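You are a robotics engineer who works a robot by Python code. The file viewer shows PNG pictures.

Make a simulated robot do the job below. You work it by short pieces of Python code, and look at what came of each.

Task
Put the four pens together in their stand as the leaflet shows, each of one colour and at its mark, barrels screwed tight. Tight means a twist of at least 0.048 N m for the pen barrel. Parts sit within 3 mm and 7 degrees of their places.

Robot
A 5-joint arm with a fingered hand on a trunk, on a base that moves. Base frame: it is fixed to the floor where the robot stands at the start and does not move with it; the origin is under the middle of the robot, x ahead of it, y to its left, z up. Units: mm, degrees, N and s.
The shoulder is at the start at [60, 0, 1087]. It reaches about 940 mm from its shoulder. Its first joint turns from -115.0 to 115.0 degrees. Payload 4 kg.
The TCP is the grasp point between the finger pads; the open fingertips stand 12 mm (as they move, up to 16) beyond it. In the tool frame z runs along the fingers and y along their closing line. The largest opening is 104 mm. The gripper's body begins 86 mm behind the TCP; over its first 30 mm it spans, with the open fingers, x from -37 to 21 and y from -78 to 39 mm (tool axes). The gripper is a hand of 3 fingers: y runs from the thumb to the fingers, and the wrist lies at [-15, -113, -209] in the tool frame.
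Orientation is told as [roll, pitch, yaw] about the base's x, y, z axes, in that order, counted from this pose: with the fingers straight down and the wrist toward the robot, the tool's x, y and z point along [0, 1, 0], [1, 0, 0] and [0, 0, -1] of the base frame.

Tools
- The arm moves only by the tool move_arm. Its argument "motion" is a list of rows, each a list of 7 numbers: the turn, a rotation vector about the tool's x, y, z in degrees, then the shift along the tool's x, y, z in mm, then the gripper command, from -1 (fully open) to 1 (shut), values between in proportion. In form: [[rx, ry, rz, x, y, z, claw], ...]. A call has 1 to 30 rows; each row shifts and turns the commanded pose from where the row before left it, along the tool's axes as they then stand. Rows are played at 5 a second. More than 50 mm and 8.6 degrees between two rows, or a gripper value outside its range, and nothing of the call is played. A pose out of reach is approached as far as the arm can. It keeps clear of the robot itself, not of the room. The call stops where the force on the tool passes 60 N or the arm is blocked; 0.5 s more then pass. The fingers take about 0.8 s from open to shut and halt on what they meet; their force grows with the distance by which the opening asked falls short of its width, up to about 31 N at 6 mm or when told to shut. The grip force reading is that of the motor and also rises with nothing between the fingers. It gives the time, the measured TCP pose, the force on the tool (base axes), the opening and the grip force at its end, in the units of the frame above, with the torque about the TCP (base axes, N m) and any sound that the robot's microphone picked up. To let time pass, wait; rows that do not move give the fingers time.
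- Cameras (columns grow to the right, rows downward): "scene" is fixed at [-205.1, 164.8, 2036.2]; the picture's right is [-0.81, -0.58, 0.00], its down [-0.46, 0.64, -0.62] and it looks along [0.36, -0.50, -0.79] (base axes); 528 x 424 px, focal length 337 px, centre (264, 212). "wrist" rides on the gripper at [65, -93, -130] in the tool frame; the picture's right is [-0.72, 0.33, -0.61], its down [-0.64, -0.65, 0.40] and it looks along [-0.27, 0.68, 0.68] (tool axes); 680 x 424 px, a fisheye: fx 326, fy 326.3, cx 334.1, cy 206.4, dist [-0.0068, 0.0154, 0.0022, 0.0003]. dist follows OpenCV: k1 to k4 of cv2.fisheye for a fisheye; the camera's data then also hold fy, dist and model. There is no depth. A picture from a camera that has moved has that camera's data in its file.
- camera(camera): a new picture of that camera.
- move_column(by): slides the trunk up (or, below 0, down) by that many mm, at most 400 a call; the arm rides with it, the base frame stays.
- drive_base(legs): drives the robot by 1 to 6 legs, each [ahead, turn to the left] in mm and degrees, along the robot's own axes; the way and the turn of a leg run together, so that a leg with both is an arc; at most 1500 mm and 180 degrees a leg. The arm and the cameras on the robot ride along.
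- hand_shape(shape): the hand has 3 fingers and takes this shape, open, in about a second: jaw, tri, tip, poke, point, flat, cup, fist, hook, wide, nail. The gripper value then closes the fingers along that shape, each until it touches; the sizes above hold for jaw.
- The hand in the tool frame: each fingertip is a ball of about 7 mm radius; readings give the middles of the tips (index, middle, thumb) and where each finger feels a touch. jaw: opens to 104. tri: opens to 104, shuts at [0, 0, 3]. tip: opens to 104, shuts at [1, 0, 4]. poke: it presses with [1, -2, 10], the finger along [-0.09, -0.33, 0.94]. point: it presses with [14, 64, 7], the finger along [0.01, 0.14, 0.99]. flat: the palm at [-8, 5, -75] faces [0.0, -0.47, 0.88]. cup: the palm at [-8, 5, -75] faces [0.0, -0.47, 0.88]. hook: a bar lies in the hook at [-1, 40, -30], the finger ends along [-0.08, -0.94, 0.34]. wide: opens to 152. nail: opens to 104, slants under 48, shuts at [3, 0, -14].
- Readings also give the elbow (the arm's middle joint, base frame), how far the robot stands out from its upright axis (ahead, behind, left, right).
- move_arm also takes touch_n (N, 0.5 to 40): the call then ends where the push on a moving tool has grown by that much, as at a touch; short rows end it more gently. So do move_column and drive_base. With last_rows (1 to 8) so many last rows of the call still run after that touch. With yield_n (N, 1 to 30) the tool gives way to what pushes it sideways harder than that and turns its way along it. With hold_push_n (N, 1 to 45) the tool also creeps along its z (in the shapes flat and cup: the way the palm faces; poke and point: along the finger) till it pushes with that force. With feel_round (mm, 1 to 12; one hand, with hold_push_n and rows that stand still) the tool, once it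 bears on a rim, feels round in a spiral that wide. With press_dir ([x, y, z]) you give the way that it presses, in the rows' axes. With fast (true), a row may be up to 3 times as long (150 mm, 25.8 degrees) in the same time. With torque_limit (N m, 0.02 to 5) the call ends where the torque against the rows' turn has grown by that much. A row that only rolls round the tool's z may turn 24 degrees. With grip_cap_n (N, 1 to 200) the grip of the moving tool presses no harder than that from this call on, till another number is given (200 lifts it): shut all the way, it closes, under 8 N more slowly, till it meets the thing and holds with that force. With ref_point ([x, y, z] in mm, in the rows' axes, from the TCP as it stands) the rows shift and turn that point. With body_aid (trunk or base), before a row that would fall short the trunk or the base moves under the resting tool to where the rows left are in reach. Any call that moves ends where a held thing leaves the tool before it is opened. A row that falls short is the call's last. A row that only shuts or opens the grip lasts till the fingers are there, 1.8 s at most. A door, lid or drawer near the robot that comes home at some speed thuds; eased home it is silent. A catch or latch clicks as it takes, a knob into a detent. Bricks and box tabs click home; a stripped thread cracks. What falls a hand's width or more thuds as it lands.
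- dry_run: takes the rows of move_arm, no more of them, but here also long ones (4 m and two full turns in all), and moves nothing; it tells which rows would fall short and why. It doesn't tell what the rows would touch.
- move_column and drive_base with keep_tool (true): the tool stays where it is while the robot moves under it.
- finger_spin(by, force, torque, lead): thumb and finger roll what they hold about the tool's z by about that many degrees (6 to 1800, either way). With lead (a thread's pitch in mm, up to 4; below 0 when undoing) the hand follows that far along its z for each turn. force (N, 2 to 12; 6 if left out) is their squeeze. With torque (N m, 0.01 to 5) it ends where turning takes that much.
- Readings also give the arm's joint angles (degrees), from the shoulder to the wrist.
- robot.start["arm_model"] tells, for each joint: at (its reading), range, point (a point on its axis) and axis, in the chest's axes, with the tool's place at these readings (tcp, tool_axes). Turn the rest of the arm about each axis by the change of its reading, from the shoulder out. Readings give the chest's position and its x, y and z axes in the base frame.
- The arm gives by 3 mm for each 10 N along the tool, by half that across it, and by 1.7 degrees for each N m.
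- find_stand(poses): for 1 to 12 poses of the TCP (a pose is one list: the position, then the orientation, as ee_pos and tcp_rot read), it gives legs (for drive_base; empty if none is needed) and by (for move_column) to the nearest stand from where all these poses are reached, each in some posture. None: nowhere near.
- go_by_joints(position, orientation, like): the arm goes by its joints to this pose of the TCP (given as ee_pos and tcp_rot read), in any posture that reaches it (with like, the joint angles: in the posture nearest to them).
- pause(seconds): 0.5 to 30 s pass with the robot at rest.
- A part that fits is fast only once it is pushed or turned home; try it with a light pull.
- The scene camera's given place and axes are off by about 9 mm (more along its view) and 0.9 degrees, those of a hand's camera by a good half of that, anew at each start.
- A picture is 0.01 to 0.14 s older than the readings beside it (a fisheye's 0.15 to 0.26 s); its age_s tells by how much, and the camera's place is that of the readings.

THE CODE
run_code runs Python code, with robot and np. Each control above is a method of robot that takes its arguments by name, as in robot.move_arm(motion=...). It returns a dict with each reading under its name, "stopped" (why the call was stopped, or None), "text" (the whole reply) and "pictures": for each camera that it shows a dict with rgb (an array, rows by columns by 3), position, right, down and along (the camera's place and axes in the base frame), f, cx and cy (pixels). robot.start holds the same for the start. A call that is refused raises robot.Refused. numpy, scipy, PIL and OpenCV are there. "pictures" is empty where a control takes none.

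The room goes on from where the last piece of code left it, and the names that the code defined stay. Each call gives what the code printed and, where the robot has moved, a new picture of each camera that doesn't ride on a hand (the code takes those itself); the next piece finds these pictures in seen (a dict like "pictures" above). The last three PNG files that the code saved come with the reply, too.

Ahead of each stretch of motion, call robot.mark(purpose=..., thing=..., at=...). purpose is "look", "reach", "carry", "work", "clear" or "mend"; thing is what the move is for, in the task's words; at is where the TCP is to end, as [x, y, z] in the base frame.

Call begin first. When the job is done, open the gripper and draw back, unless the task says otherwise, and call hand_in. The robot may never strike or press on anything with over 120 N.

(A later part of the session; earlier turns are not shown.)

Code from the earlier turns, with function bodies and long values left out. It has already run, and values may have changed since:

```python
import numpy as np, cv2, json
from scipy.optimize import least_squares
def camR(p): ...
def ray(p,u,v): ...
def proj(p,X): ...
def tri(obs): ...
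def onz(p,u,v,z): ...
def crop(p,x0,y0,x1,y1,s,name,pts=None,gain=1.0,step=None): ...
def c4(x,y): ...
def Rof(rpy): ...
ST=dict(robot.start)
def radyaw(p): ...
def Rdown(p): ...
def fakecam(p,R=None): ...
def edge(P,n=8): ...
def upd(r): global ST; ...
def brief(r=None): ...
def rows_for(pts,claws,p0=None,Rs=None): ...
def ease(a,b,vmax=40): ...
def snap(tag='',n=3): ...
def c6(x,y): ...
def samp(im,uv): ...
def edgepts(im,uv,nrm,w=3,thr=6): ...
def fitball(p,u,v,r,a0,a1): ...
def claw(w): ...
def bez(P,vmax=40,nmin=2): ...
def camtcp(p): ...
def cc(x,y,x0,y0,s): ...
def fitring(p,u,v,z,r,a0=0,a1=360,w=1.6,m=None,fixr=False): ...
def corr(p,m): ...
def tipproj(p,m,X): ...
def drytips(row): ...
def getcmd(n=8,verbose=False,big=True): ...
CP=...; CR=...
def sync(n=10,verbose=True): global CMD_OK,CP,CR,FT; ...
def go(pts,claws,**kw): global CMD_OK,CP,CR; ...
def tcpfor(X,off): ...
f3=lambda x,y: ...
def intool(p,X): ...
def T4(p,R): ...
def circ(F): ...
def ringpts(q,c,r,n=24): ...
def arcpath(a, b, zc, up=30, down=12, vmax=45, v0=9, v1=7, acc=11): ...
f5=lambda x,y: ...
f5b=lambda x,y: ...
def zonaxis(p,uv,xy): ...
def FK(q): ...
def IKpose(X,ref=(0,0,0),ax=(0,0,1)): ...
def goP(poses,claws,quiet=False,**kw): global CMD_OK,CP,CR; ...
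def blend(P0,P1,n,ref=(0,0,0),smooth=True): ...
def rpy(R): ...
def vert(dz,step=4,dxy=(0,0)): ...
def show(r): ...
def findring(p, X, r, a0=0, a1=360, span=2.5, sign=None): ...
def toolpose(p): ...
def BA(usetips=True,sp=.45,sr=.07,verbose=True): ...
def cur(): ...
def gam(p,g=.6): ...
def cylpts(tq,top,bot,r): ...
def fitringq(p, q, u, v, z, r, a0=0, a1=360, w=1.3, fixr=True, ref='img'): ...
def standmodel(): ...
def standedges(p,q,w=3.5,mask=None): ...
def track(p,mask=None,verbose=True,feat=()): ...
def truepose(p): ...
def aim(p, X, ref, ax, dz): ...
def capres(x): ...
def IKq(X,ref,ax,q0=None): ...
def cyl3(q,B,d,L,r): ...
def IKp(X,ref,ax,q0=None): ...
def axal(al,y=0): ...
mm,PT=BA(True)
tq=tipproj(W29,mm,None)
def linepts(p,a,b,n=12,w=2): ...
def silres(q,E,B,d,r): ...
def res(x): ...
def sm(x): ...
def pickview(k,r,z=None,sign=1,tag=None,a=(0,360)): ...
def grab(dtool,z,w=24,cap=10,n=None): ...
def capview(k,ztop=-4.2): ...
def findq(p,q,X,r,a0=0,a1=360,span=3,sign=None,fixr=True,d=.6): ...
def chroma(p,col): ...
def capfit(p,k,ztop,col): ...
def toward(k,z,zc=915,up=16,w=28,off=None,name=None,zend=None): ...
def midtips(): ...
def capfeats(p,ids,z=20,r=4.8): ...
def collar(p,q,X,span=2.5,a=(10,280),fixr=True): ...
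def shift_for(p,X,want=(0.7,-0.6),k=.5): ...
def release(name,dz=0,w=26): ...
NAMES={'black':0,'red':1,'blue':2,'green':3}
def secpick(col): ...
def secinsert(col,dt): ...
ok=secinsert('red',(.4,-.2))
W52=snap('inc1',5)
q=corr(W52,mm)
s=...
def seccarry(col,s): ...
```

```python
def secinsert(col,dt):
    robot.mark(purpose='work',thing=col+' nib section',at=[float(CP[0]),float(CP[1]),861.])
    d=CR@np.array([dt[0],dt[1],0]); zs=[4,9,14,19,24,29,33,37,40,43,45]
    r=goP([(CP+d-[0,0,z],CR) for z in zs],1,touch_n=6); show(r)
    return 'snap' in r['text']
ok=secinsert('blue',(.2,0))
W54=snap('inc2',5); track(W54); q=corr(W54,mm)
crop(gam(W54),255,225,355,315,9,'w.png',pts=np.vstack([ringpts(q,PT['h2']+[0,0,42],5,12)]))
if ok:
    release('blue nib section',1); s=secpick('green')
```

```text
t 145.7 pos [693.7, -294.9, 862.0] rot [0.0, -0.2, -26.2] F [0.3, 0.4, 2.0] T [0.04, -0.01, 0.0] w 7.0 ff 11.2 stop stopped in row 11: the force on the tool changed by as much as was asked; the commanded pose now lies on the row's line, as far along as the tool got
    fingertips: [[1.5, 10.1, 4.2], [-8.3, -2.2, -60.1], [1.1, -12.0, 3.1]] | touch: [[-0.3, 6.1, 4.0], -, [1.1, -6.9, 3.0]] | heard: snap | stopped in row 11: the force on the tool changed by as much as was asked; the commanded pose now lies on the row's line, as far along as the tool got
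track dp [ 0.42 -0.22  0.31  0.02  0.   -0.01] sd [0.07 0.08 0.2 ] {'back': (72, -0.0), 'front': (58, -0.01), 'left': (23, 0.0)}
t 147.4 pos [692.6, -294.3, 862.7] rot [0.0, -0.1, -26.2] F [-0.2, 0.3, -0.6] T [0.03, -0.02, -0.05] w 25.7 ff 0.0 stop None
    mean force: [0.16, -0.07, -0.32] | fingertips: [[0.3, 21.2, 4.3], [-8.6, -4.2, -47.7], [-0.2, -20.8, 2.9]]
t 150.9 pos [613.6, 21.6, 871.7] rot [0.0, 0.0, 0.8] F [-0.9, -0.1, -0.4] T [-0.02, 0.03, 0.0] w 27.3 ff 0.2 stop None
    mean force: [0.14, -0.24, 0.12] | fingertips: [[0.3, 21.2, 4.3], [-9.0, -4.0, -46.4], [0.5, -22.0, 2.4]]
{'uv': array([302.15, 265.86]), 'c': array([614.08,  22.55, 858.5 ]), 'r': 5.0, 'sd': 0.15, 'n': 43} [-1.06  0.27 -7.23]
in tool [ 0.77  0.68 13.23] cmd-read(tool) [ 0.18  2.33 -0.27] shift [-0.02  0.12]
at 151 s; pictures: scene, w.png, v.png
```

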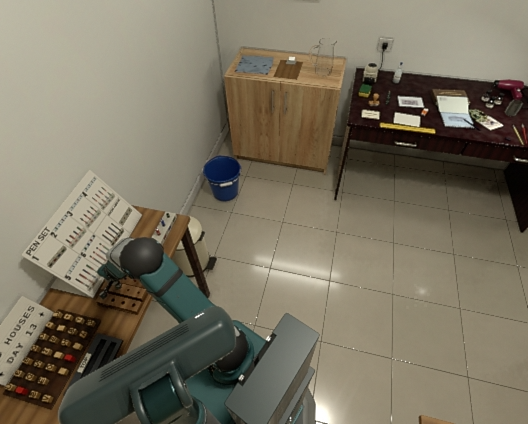

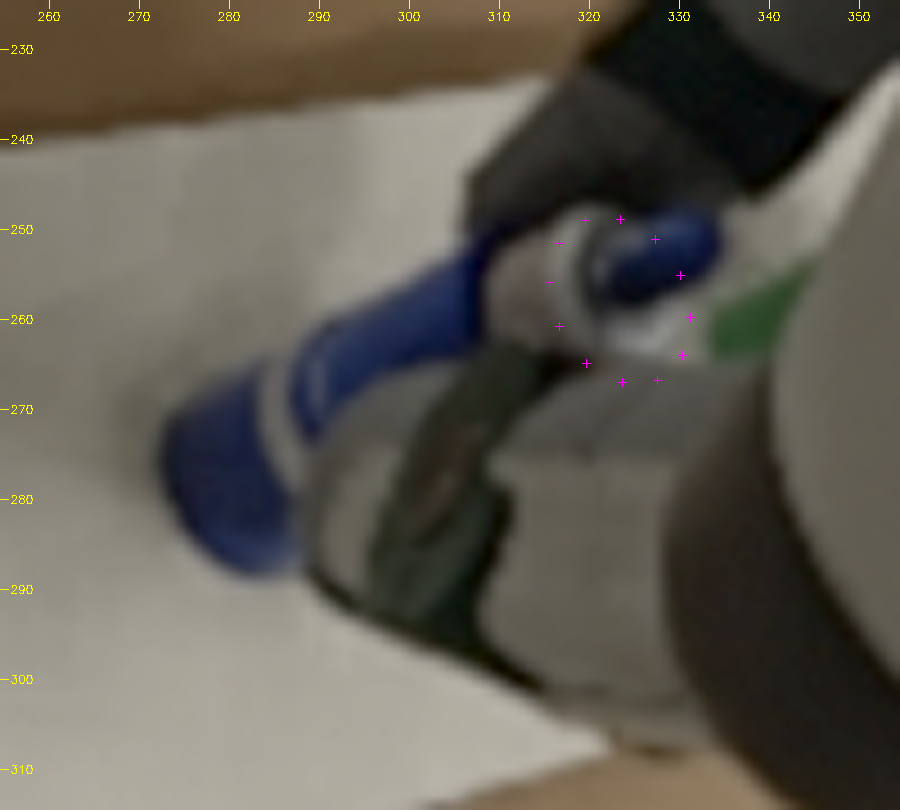

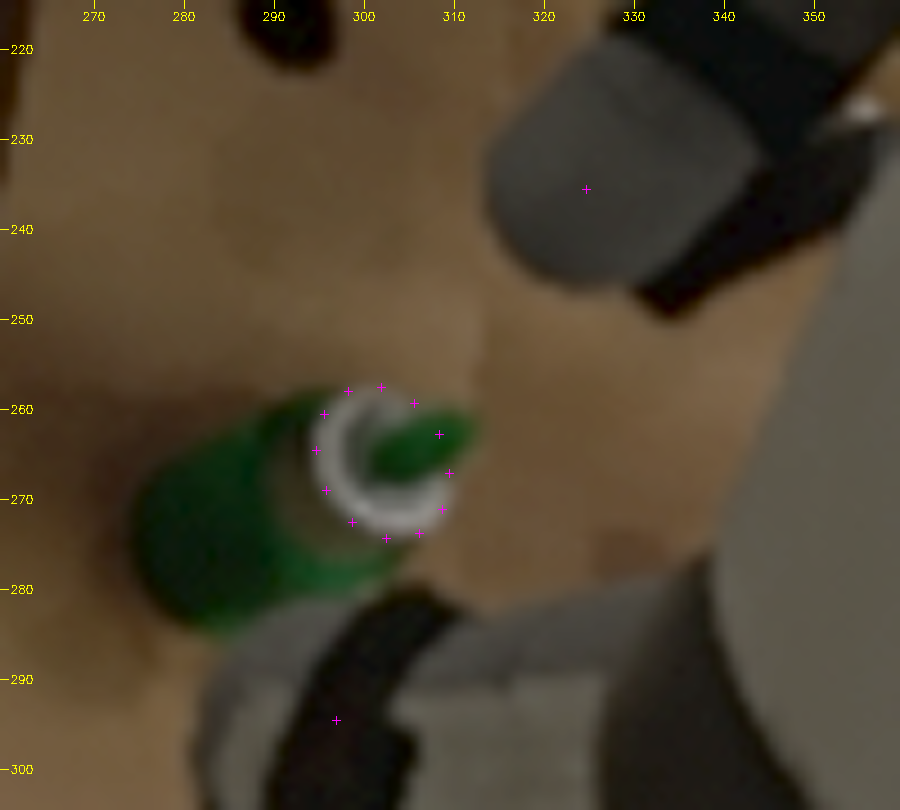

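```python
W55,fc,ct=seccarry('green',s)
q=corr(W55,mm)
crop(gam(W55),0,190,340,400,4,'w.png',pts=np.vstack([proj(q,[PT['h%d'%i]+[0,0,z] for z in (20,42,49.5)]) for i in range(3)]))
```

```text
t 153.3 pos [615.1, 22.0, 851.0] rot [0.0, 0.0, 0.8] F [-0.7, 0.4, -0.2] T [0.0, 0.01, -0.03] w 8.2 ff 10.8 stop None
    mean force: [0.23, 0.04, 0.19] | fingertips: [[1.5, 10.9, 3.5], [-9.1, -3.8, -51.3], [-0.2, -10.7, 3.2]] | touch: [[0.2, 6.7, 3.3], -, [-0.4, -6.2, 3.4]]
read [615.42  22.27 851.05] cmd [615.86  21.96 850.7 ]
t 157.2 pos [710.4, -338.3, 899.2] rot [-0.2, -0.1, -28.5] F [1.2, 0.0, -0.8] T [-0.01, -0.01, -0.02] w 7.8 ff 10.8 stop None
    mean force: [-0.27, 0.16, -0.2] | fingertips: [[1.5, 10.9, 3.5], [-7.3, -2.4, -58.8], [-0.2, -10.7, 3.2]] | touch: [[-0.9, 7.5, 3.9], -, [0.4, -5.9, 3.5]]
track dp [-0.18  0.73  0.61  0.02  0.87 -0.02] sd [0.64 0.52 0.24] {'back': (95, 0.0), 'front': (91, 0.01), 'right': (3, -0.15)}
collar [ 0.38  0.81 -8.  ] mid [0.65 0.1  3.35] cap seen-map [ 0.02  0.97 20.  ] cap in tool [ 0.06  1.88 51.03] map in tool [-0.81  2.33 51.03] cmd-true [-1.98  1.2   0.38]
at 157 s; pictures: scene, v.png, w.png
```

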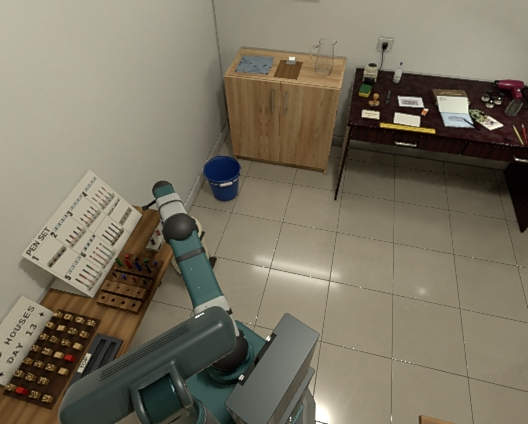

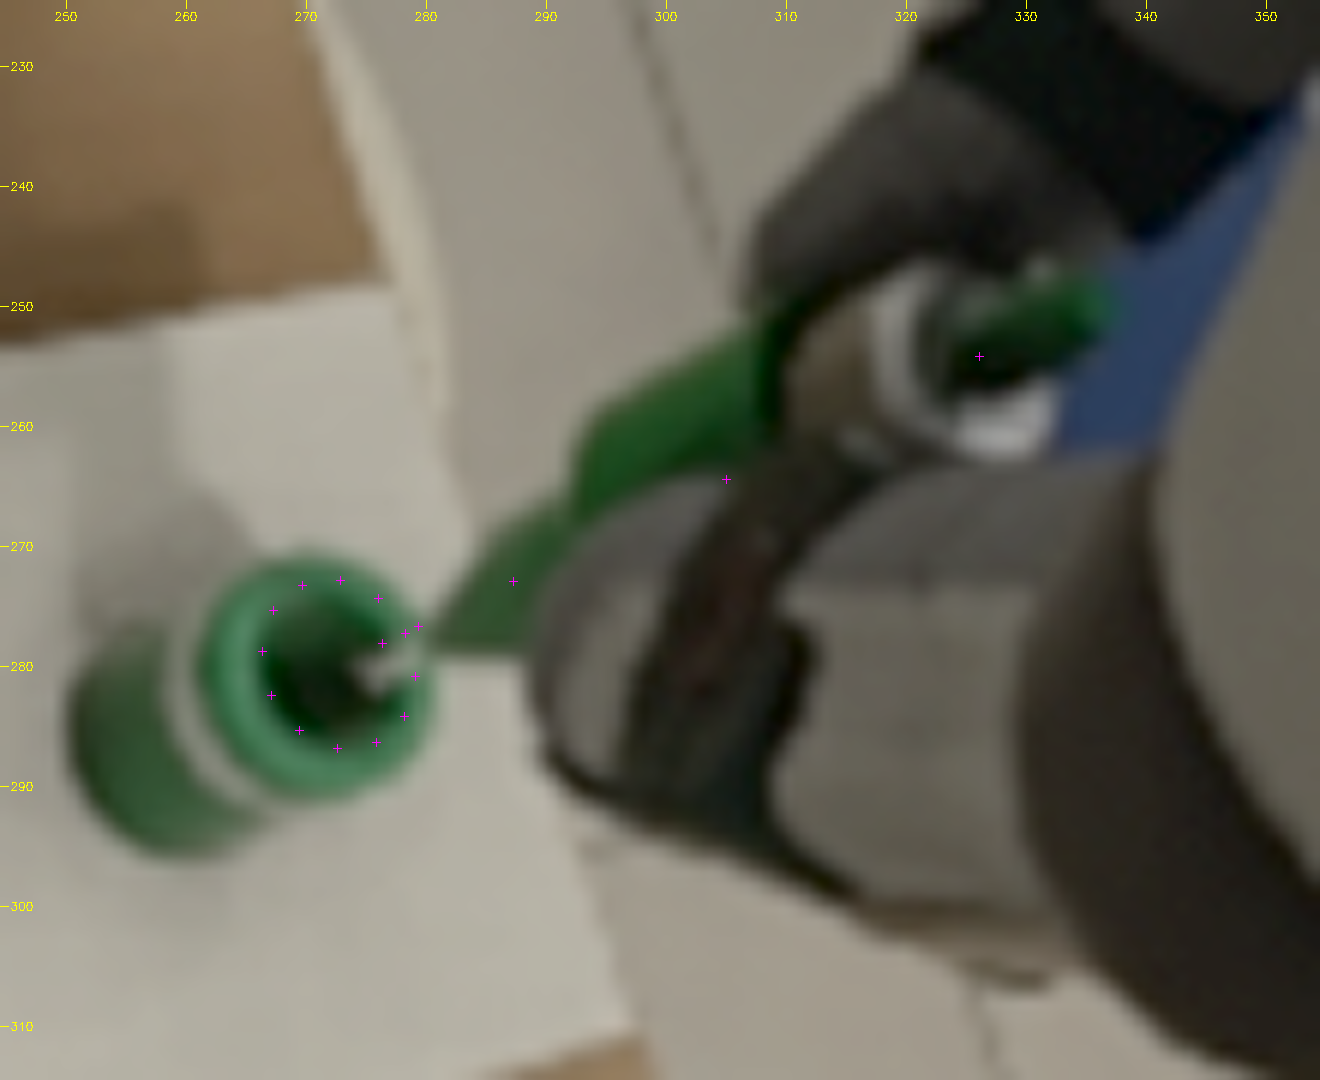

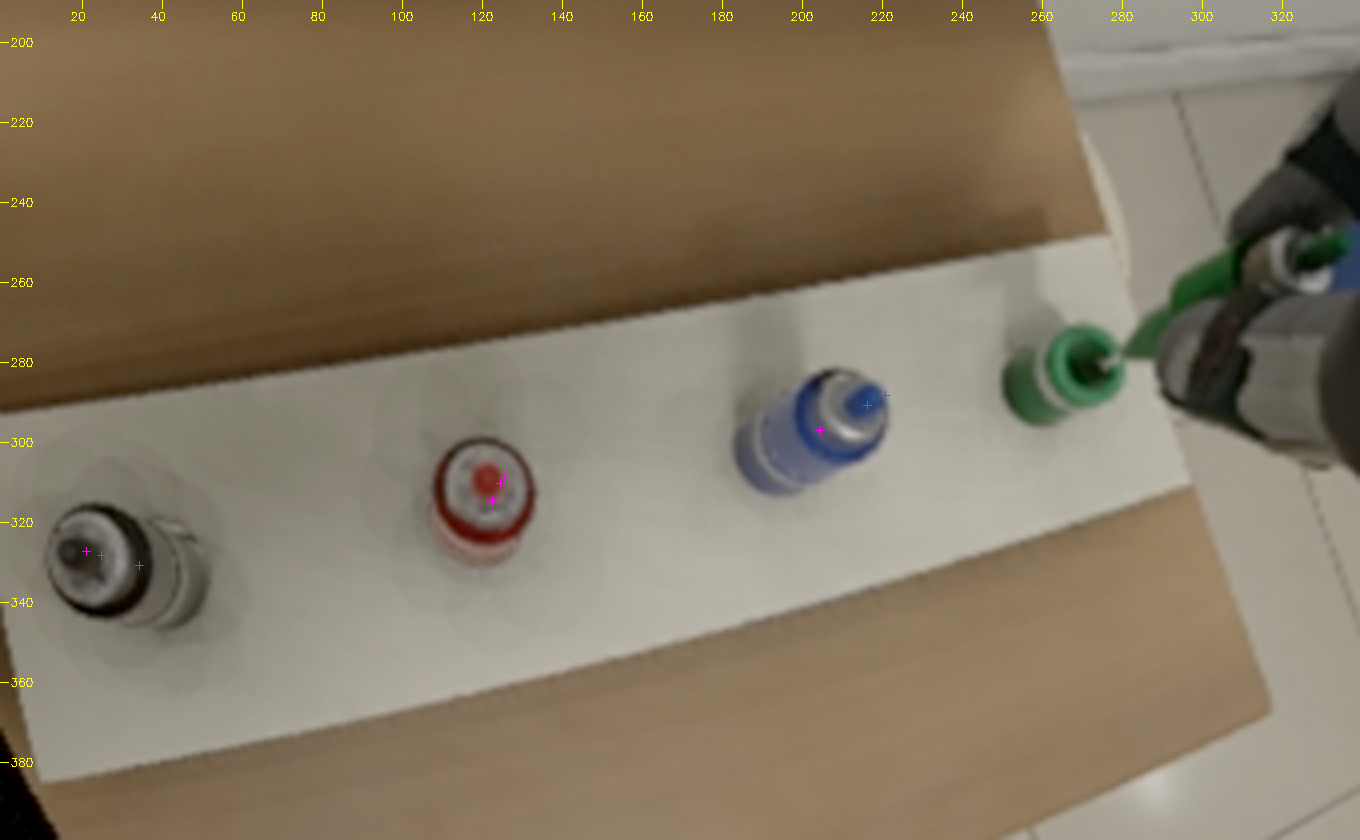

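```python
ok=secinsert('green',(.5,.7))
W56=snap('inc3',5)
crop(gam(W56),255,225,355,315,9,'w.png')
if ok:
    release('green nib section',1)
    toward('Cblack',864,zc=912,up=26,w=22,name='black cartridge',zend=846,off=np.array([.3,-.6,0]))
    W57=snap('overCblack',8); q=corr(W57,mm); X=PT['Cblack']; print(X,toolpose(W57)[0],CP)
    crop(gam(W57,.5),260,220,350,305,14,'v.png',pts=np.vstack([proj(q,[X-[0,0,z] for z in (0,10,20,30)]),proj(tq,ST['fingertips'])]))
```

```text
t 160.0 pos [711.8, -339.4, 862.0] rot [-0.2, -0.2, -28.5] F [0.5, -0.6, 3.4] T [0.01, -0.02, 0.03] w 7.9 ff 11.3 stop stopped in row 11: the force on the tool changed by as much as was asked; the commanded pose now lies on the row's line, as far along as the tool got
    fingertips: [[1.5, 10.9, 3.5], [-7.3, -2.4, -58.8], [-0.2, -10.7, 3.2]] | touch: [[0.0, 6.9, 4.4], -, [1.4, -6.2, 3.3]] | heard: snap | stopped in row 11: the force on the tool changed by as much as was asked; the commanded pose now lies on the row's line, as far along as the tool got
t 161.6 pos [710.5, -339.0, 861.0] rot [-0.2, -0.1, -28.5] F [-0.2, 0.4, 0.1] T [0.02, -0.03, 0.01] w 25.4 ff 0.0 stop None
    mean force: [-0.19, 0.28, 0.08] | fingertips: [[-0.1, 19.8, 3.9], [-8.9, -4.6, -48.1], [0.1, -20.8, 3.0]]
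t 165.1 pos [672.4, -5.6, 864.2] rot [0.0, 0.0, -1.9] F [0.1, -0.2, -0.1] T [-0.03, 0.01, -0.03] w 20.8 ff 0.2 stop None
    mean force: [-0.08, 0.44, 0.15] | fingertips: [[-0.5, 18.4, 3.8], [-8.8, -3.5, -47.0], [0.4, -18.7, 3.2]]
[672.73  -5.41 851.34] [672.78  -5.62 863.67] [673.32  -5.73 864.  ]
at 165 s; pictures: scene, w.png, v.png
```

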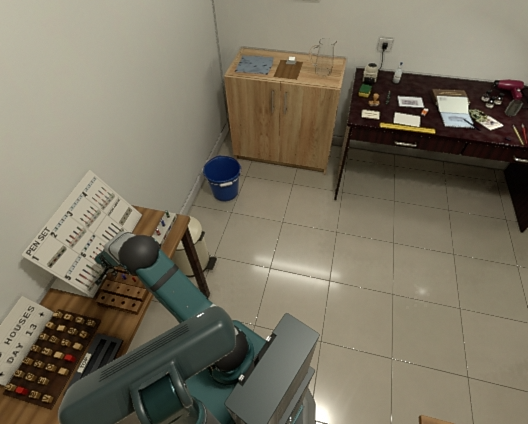

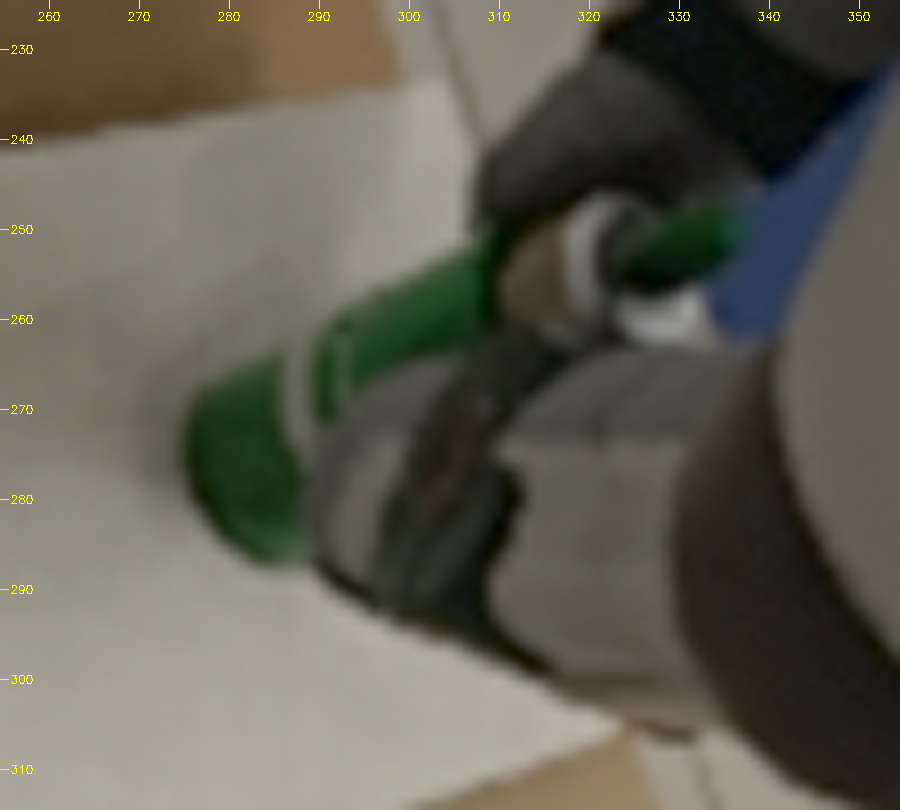

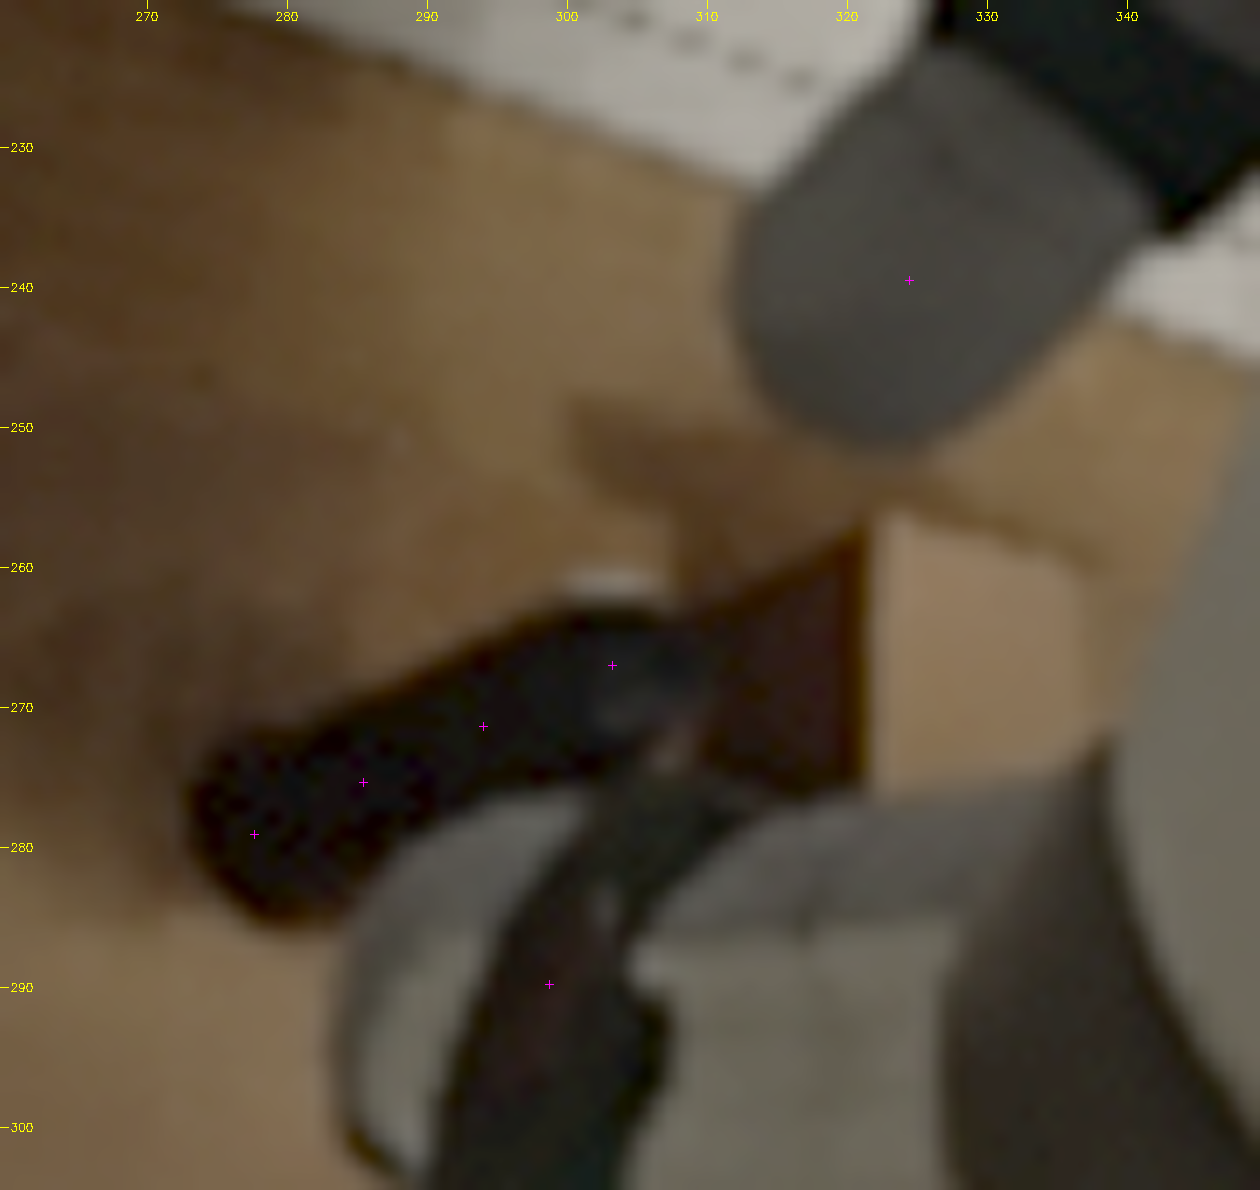

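```python
def track(p,mask=None,verbose=True,feat=()):
    p['f32']=p['rgb'].astype(np.float32); p['dp']=np.zeros(6)
    for w in (3.5,1.5):
        E=standedges(p,corr(p,mm),w,mask); E=[e for e in E if e[0]!='right']
        if len(E)<10: print('few edges'); return E
        X=np.array([e[1] for e in E]);N=np.array([e[2] for e in E]);U=np.array([e[3] for e in E])
        def res(d):
            p['dp']=d; q=corr(p,mm); e=((proj(q,X)-U)*N).sum(1)/.5
            r=[np.sign(e)*np.sqrt(np.log1p(e*e)),d[:3]/p.get('sig',.8),d[3:]/.06]
            for Xf,uv in feat: r.append((proj(q,Xf)-uv)/.25)
            return np.concatenate(r)
        f=least_squares(res,p['dp']); p['dp']=f.x
    if verbose:
        nm=np.array([e[0] for e in E]); print('track dp',f.x,{k:int((nm==k).sum()) for k in set(nm.tolist())})
    return E
def sidepts(p,q,B,d,r,ss,side,w=2.5):
    # silhouette points of a cylinder (side +1 = upper edge in the picture)
    uv=[];nr=[]
    for s in ss:
        X=B+d*s; v=X-q['position']; nn=np.cross(v,d); nn/=np.linalg.norm(nn); a=proj(q,X+r*nn)-proj(q,X)
        if a[1]*side>0: nn=-nn; a=-a
        uv.append(proj(q,X+r*nn)); tg=proj(q,X+r*nn+.1*d)-uv[-1]; m=np.array([-tg[1],tg[0]]); nr.append(m/np.linalg.norm(m))
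    return edgepts(p['rgb'],np.array(uv),np.array(nr),w,2)[0]
def cartpickfit(p,k,col):
    q=corr(p,mm); X=PT[k]; dz=np.array([0,0,-1.]); pc=p if col=='black' else chroma(p,col)
    hole=findq(p,q,np.r_[X[:2],823.3],4.5,60,270,span=2,sign=1,fixr=False)
    E1=sidepts(pc,q,X,dz,3.9,np.arange(3,20,1.5),1); E2=sidepts(pc,q,X,dz,3.9,np.arange(1.5,7,1.),-1)
    def res(x): B=np.r_[x[:2],X[2]]; return np.r_[silres(q,np.vstack([E1,E2]),B,dz,x[2])/.2,(x[2]-3.85)/.15,(x[:2]-hole['c'][:2])/.6]
    f=least_squares(res,[X[0],X[1],3.9],loss='soft_l1'); B=np.r_[f.x[:2],X[2]]
    print('hole',hole['c']-X,hole.get('r'),'axis',B-X,'r',f.x[2].round(2),len(E1),len(E2))
    crop(gam(p,.5),260,230,340,300,11,'v.png',pts=np.vstack([ringpts(q,hole['c'],4.5,12),ringpts(q,B,3.85,12),E1,E2]))
    return B
B=cartpickfit(W57,'Cblack','black'); s=shift_for(W57,B,want=(.6,-.3))
```

```text
hole [ -0.05  -0.45 -28.04] 5.03 axis [ 0.04 -0.31  0.  ] r 3.83 12 5
in tool [-0.1  -0.02 12.32] cmd-read(tool) [-0.09  0.54 -0.33] shift [-0.65  0.01]
at 165 s; pictures: v.png
```

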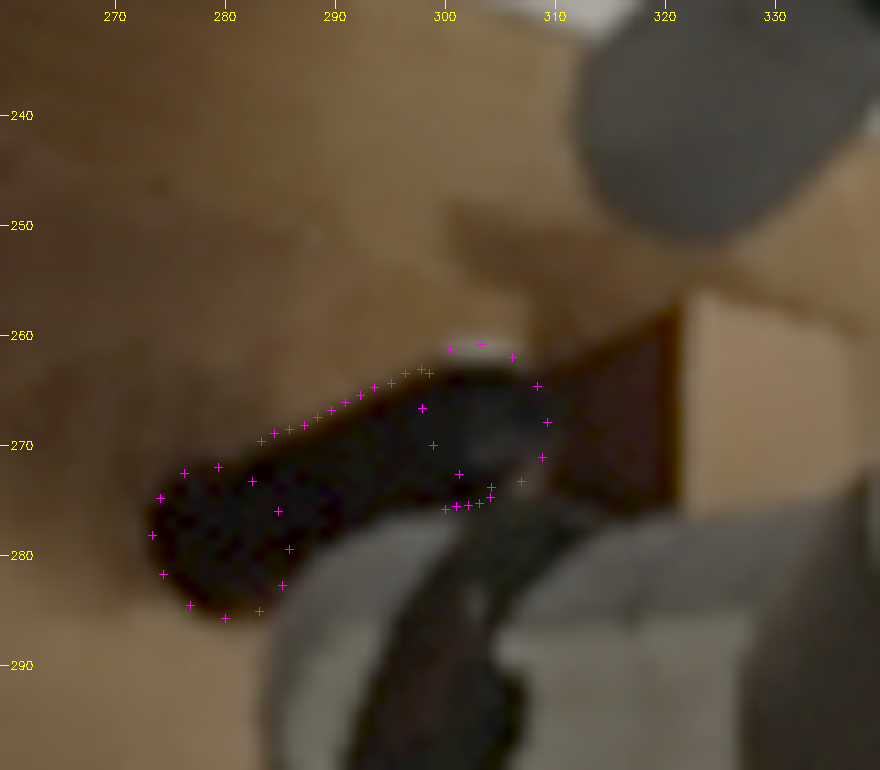

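```python
W58=grab(s,840.8,w=18,cap=9); mid=midtips(); print(mid)
crop(gam(W58,.5),270,215,370,305,11,'v.png',pts=np.vstack([proj(tq,ST['fingertips']),ringpts(tq,[mid[0],mid[1],toolpose(W58)[0][2]-851.6],3.85,12)]))
```

```text
t 167.5 pos [673.3, -7.2, 841.3] rot [-0.1, 0.0, -1.9] F [0.3, 0.3, 0.1] T [0.03, 0.01, -0.03] w 5.6 ff 9.4 stop None
    mean force: [0.2, 0.21, 0.32] | fingertips: [[1.3, 6.8, 4.4], [-8.0, -3.9, -52.2], [0.3, -10.4, 2.2]] | touch: [[1.3, 1.6, 3.9], -, [0.8, -5.4, 1.7]]
read [673.21  -6.43 840.7 ] cmd [673.31  -6.39 840.8 ]
[ 0.8 -1.8  3.3]
at 168 s; pictures: scene, v.png
```

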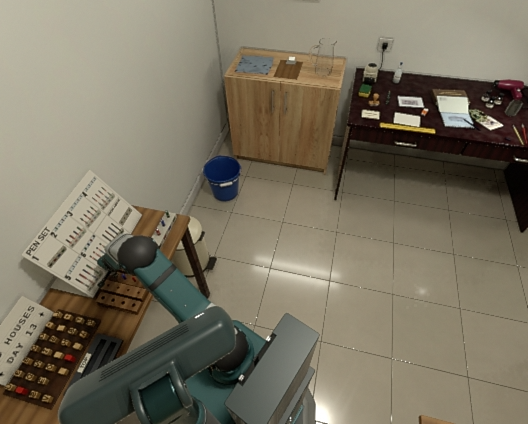

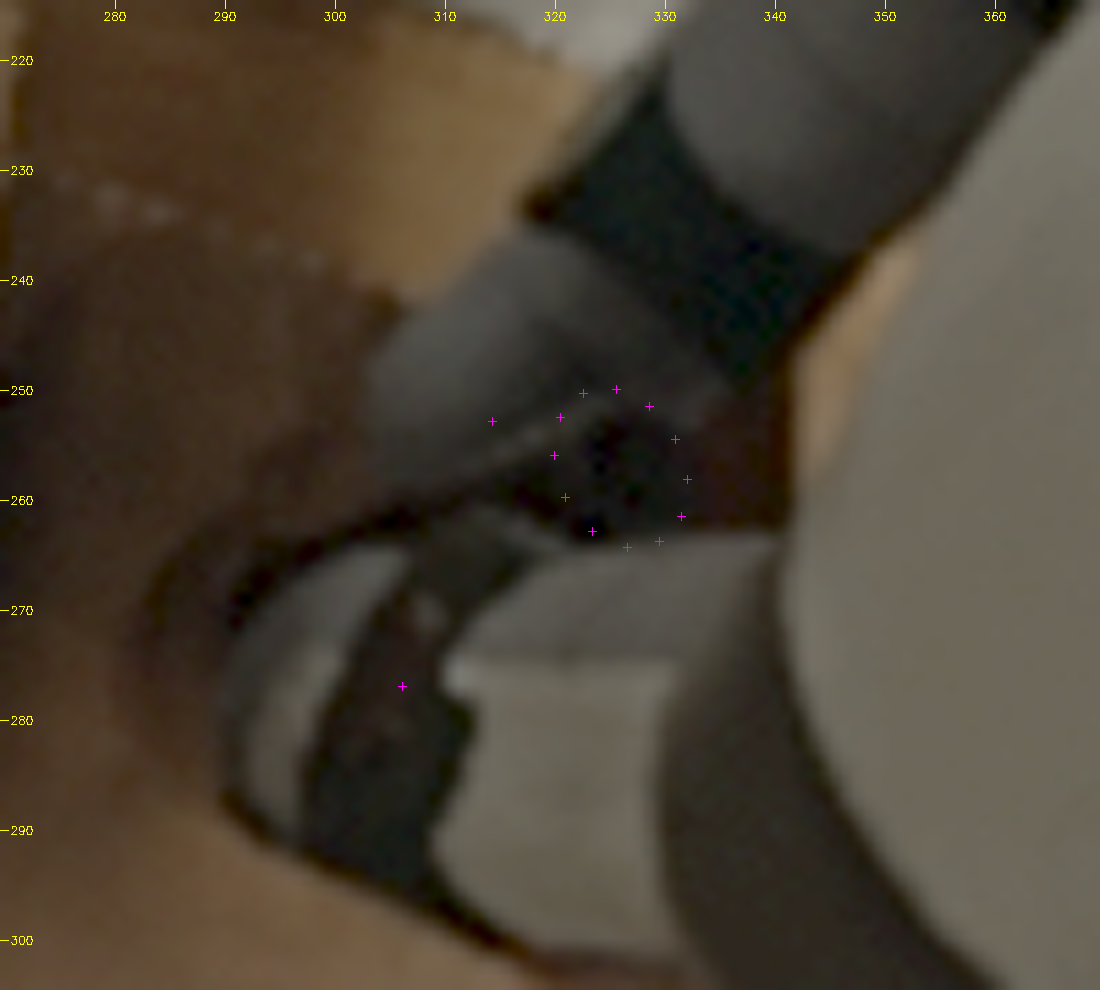

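```python
h=tcpfor(PT['h0'],[.8,-.7,0]); h[2]=922
pts=arcpath(CP,h,940,up=24,down=5,v1=4)
robot.mark(purpose='carry',thing='black cartridge',at=[float(h[0]),float(h[1]),907.])
r=go(pts+[pts[-1]]*2,1); show(r)
W59=snap('overn0',8); track(W59); q=corr(W59,mm); mid=midtips()
print(intool(W59,PT['h0']+[0,0,49.5]))
crop(gam(W59,.6),240,230,345,315,13,'v.png',pts=np.vstack([proj(tq,[[mid[0],mid[1],z] for z in (-10.8,3,36)]),proj(q,[PT['h0']+[0,0,z] for z in (0,20,42,49.5)])]))
```

```text
t 170.5 pos [659.0, -200.6, 920.4] rot [0.0, 0.2, -19.8] F [-0.4, -0.2, -0.6] T [0.0, 0.01, 0.01] w 5.0 ff 9.2 stop None
    mean force: [0.21, -0.27, 0.01] | fingertips: [[1.3, 6.8, 4.4], [-8.4, -2.8, -58.6], [1.2, -11.2, 3.4]] | touch: [[0.9, 2.8, 4.0], -, [1.3, -5.8, 2.2]]
track dp [-0.5  -0.   -0.11  0.    0.01  0.  ] {'back': 31, 'front': 28, 'left': 23}
[-0.49 -1.28 42.23]
at 171 s; pictures: scene, v.png
```

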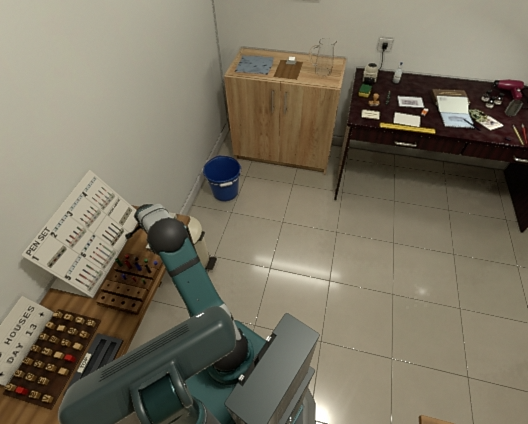

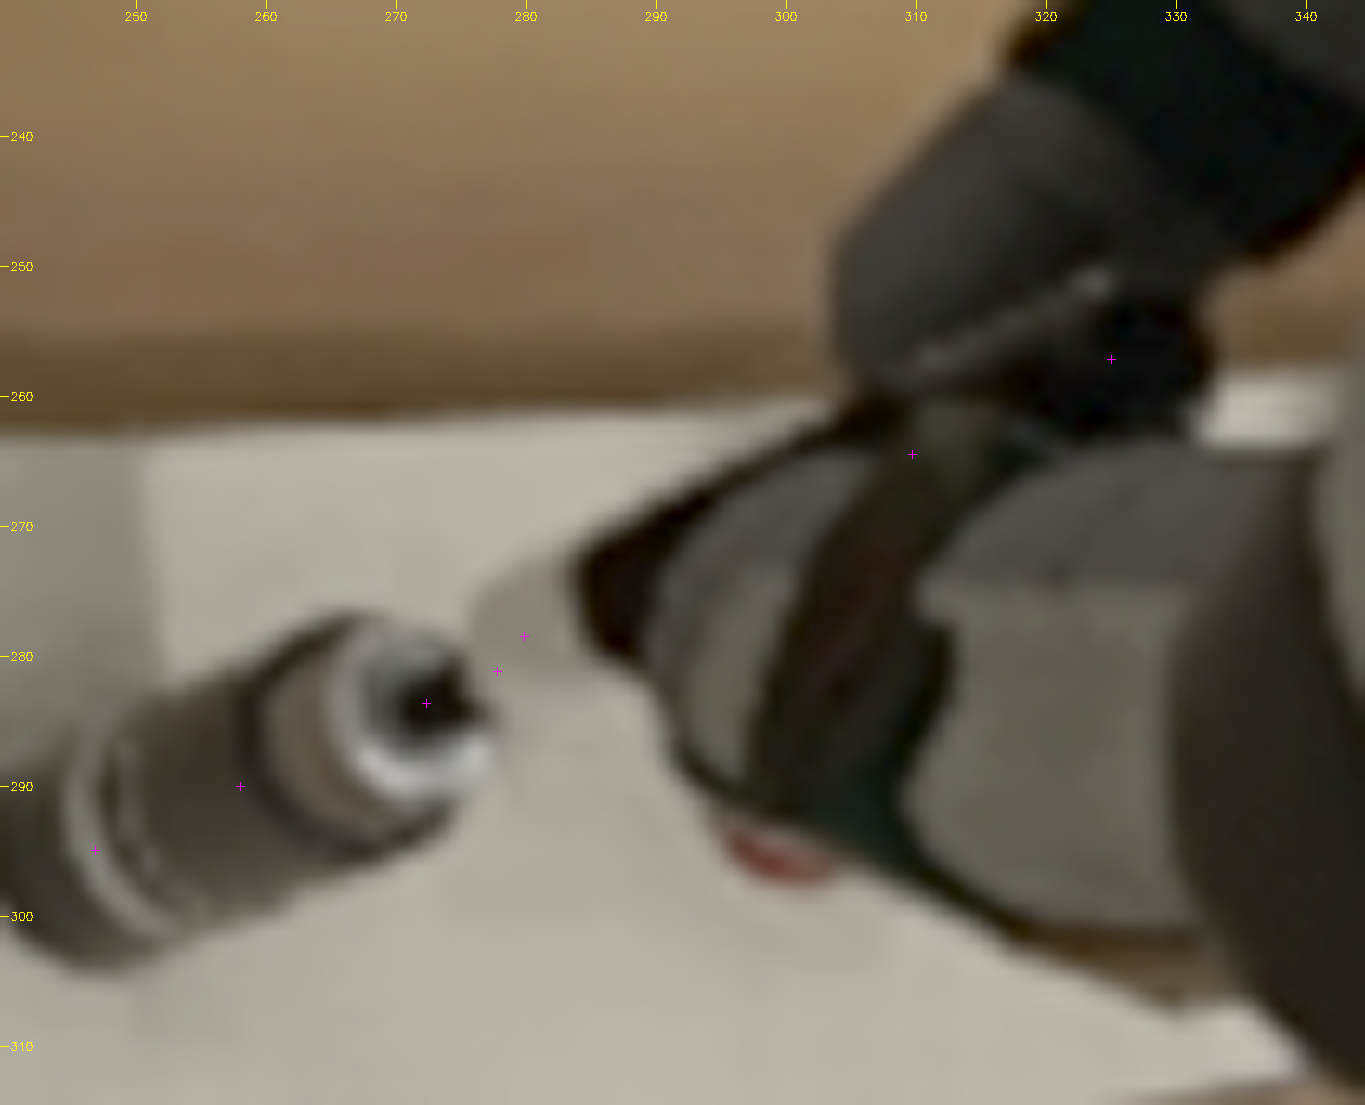

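```python
W59=snap('overn0',16); track(W59); q=corr(W59,mm)
zb=840.7-804.6
nb=findq(W59,tq,[.5,-1.2,zb],3.7,75,260,span=1.5,sign=1,fixr=False); print('neck',nb)
for z in (25,26,27,28): print('ring',z,findq(W59,tq,[.7,-1.4,z],3.85,100,230,span=2,sign=1)['c'])
co=collar(W59,q,PT['h0']+[0,0,42],a=(20,290)); print('collar',co,co['c']-PT['h0'],intool(W59,co['c']))
tp=findq(W59,tq,[1.2,-2.2,-10.8],3.85,-50,40,span=2,sign=1); print('top',tp)
im=np.clip((W59['rgb'].astype(float)-110)*3.5,0,255).astype(np.uint8)
crop(im,258,258,302,298,22,'v.png',pts=np.vstack([ringpts(tq,nb['c'],nb['r'],16),ringpts(q,co['c'],5,16)]))
```

```text
track dp [-0.5  -0.01 -0.13  0.    0.01  0.  ] {'back': 31, 'front': 28, 'left': 23}
neck {'uv': array([281.46, 277.33]), 'c': array([ 0.63, -0.8 , 36.1 ]), 'r': 3.14, 'sd': 0.11, 'n': 27}
ring 25 [ 0.89 -3.01 25.  ]
ring 26 [ 0.54 -2.45 26.  ]
ring 27 [ 0.2 -1.9 27. ]
ring 28 [-0.55 -0.9  28.  ]
collar {'uv': array([271.28, 283.28]), 'c': array([ 657.05, -199.41,  870.85]), 'r': 5.0, 'sd': 0.14, 'n': 41} [-0.01  0.76 42.  ] [ 0.22 -1.53 49.71]
top {'uv': array([327.49, 257.04]), 'c': array([ -0.  ,  -1.13, -10.8 ]), 'r': 3.85, 'sd': 0.1, 'n': 16}
at 171 s; pictures: v.png
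```

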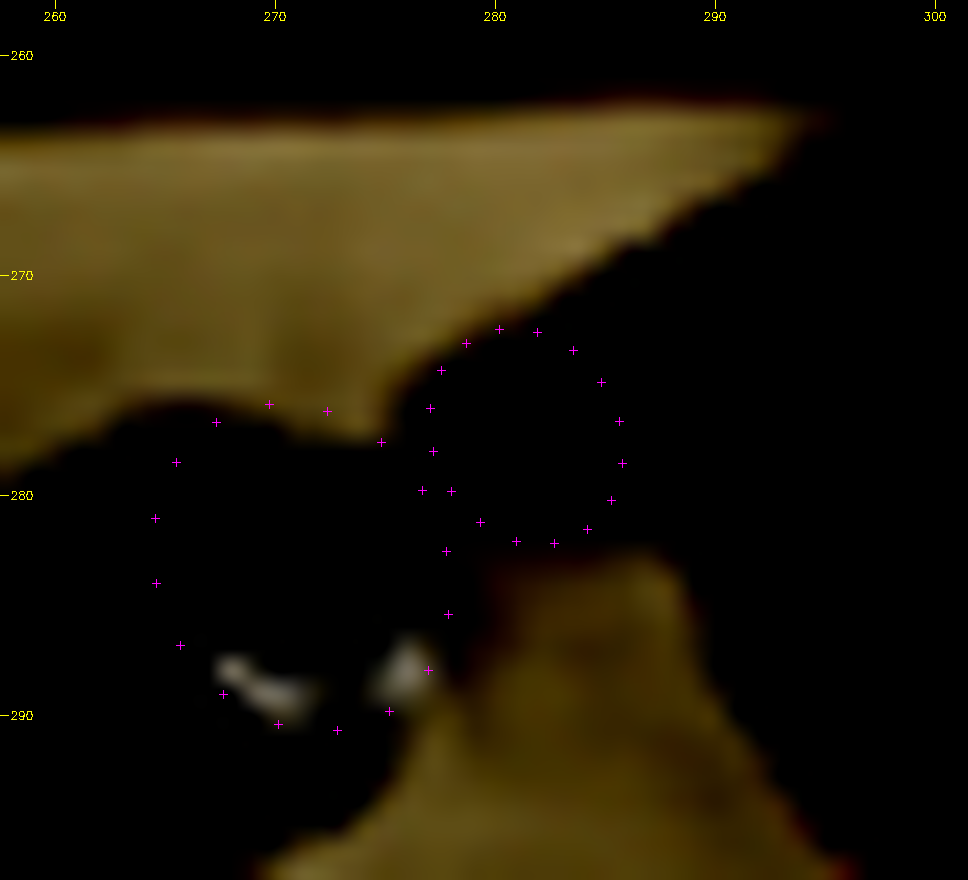

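```python
t,R=truepose(W59); print(R.T@(CP-t))
robot.mark(purpose='work',thing='black cartridge',at=[float(CP[0]),float(CP[1]),907.])
d=CR@np.array([-.1,0,0]); zs=[2,4,6,8,10,12,14,16,18,20]
r=goP([(CP+d-[0,0,z],CR) for z in zs],1,touch_n=4); show(r)
W60=snap('inn0',8); track(W60); q=corr(W60,mm); t,R=truepose(W60); print(t,'end over collar',t[2]-zb-870.85)
crop(gam(W60,.6),250,230,345,310,13,'v.png',pts=np.vstack([proj(q,[PT['h0']+[0,0,z] for z in (20,42,49.5)])]))
```

```text
[-1.25 -0.72 -1.44]
t 172.6 pos [657.7, -201.8, 911.6] rot [0.0, 0.1, -19.8] F [0.6, 0.0, 1.6] T [0.03, -0.04, -0.02] w 5.7 ff 9.2 stop stopped in row 8: the force on the tool changed by as much as was asked; the commanded pose now lies on the row's line, as far along as the tool got
    fingertips: [[1.3, 6.8, 4.4], [-8.4, -2.8, -58.6], [-0.3, -10.6, 3.1]] | touch: [[0.6, 3.4, 4.3], -, [1.4, -5.1, 2.9]] | stopped in row 8: the force on the tool changed by as much as was asked; the commanded pose now lies on the row's line, as far along as the tool got
track dp [ 0.8   0.03 -0.02  0.   -0.01  0.  ] {'back': 30, 'front': 24, 'left': 23}
[ 657.57 -201.59  910.84] end over collar 3.8904775572481185
at 173 s; pictures: scene, v.png
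```

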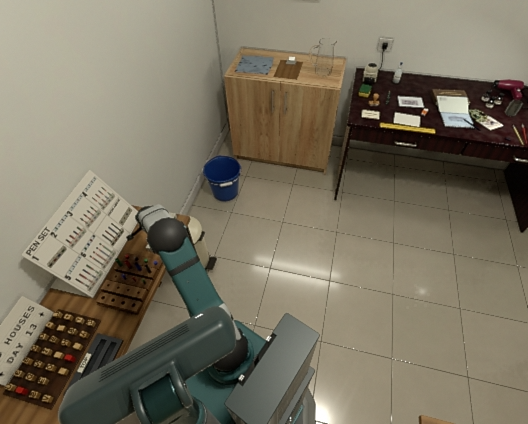

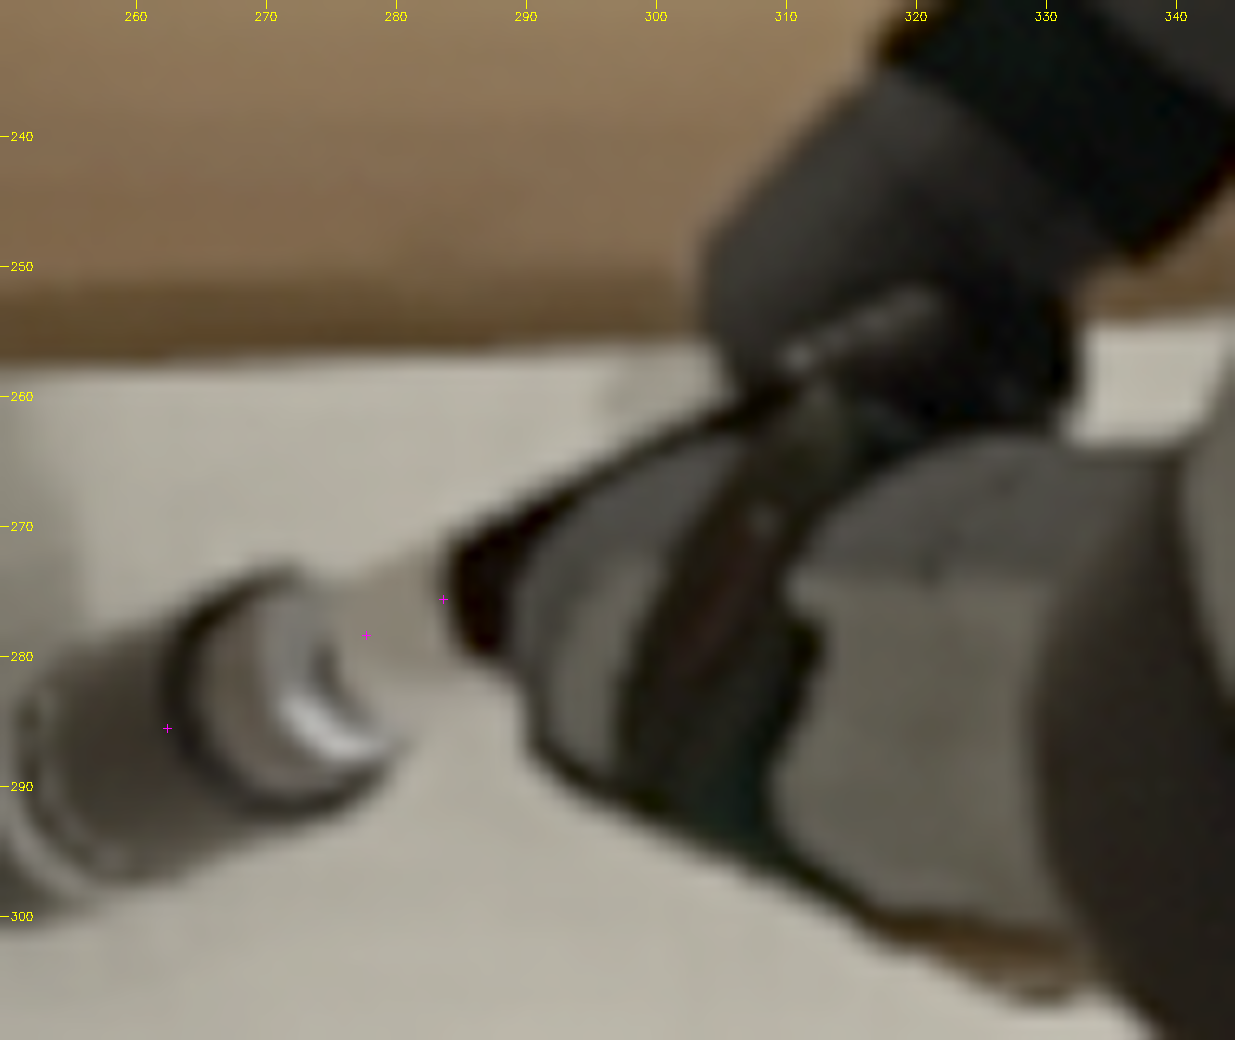

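```python
import inspect
sync(); print(CP)
robot.mark(purpose='work',thing='black cartridge',at=[float(CP[0]),float(CP[1]),906.0])
r=goP(vert(-9,1.5),1,touch_n=8,grip_cap_n=13); show(r)
p=snap('Cblack_press',4); track(p); print(truepose(p)[0])
q=corr(p,mm)
crop(gam(p,.6),240,190,380,330,7,'v.png',pts=np.vstack([ringpts(q,PT['h0']+[0,0,42],5,12)]))
```

```text
cmd [ 657.33 -201.01  911.55] [  0.01  -0.01 -19.85] tips [  1.03   7.     4.09  -8.14  -2.94 -57.98  -0.03 -10.87   2.81] rms 0.29
[ 657.33 -201.01  911.55]
t 174.2 pos [658.7, -201.8, 905.4] rot [-0.1, -0.1, -19.9] F [0.1, -0.2, 5.6] T [0.04, -0.03, 0.0] w 5.1 ff 13.4 stop None
    fingertips: [[3.0, 7.0, 4.0], [-8.4, -2.8, -58.6], [0.3, -10.3, 2.3]] | touch: [[2.4, 3.2, 3.5], -, [0.8, -4.7, 2.5]] | heard: snap
track dp [-0.3  -0.34  0.66 -0.    0.    0.  ] {'back': 29, 'front': 24, 'left': 23}
[ 658.75 -201.87  906.2 ]
at 174 s; pictures: scene, v.png
```

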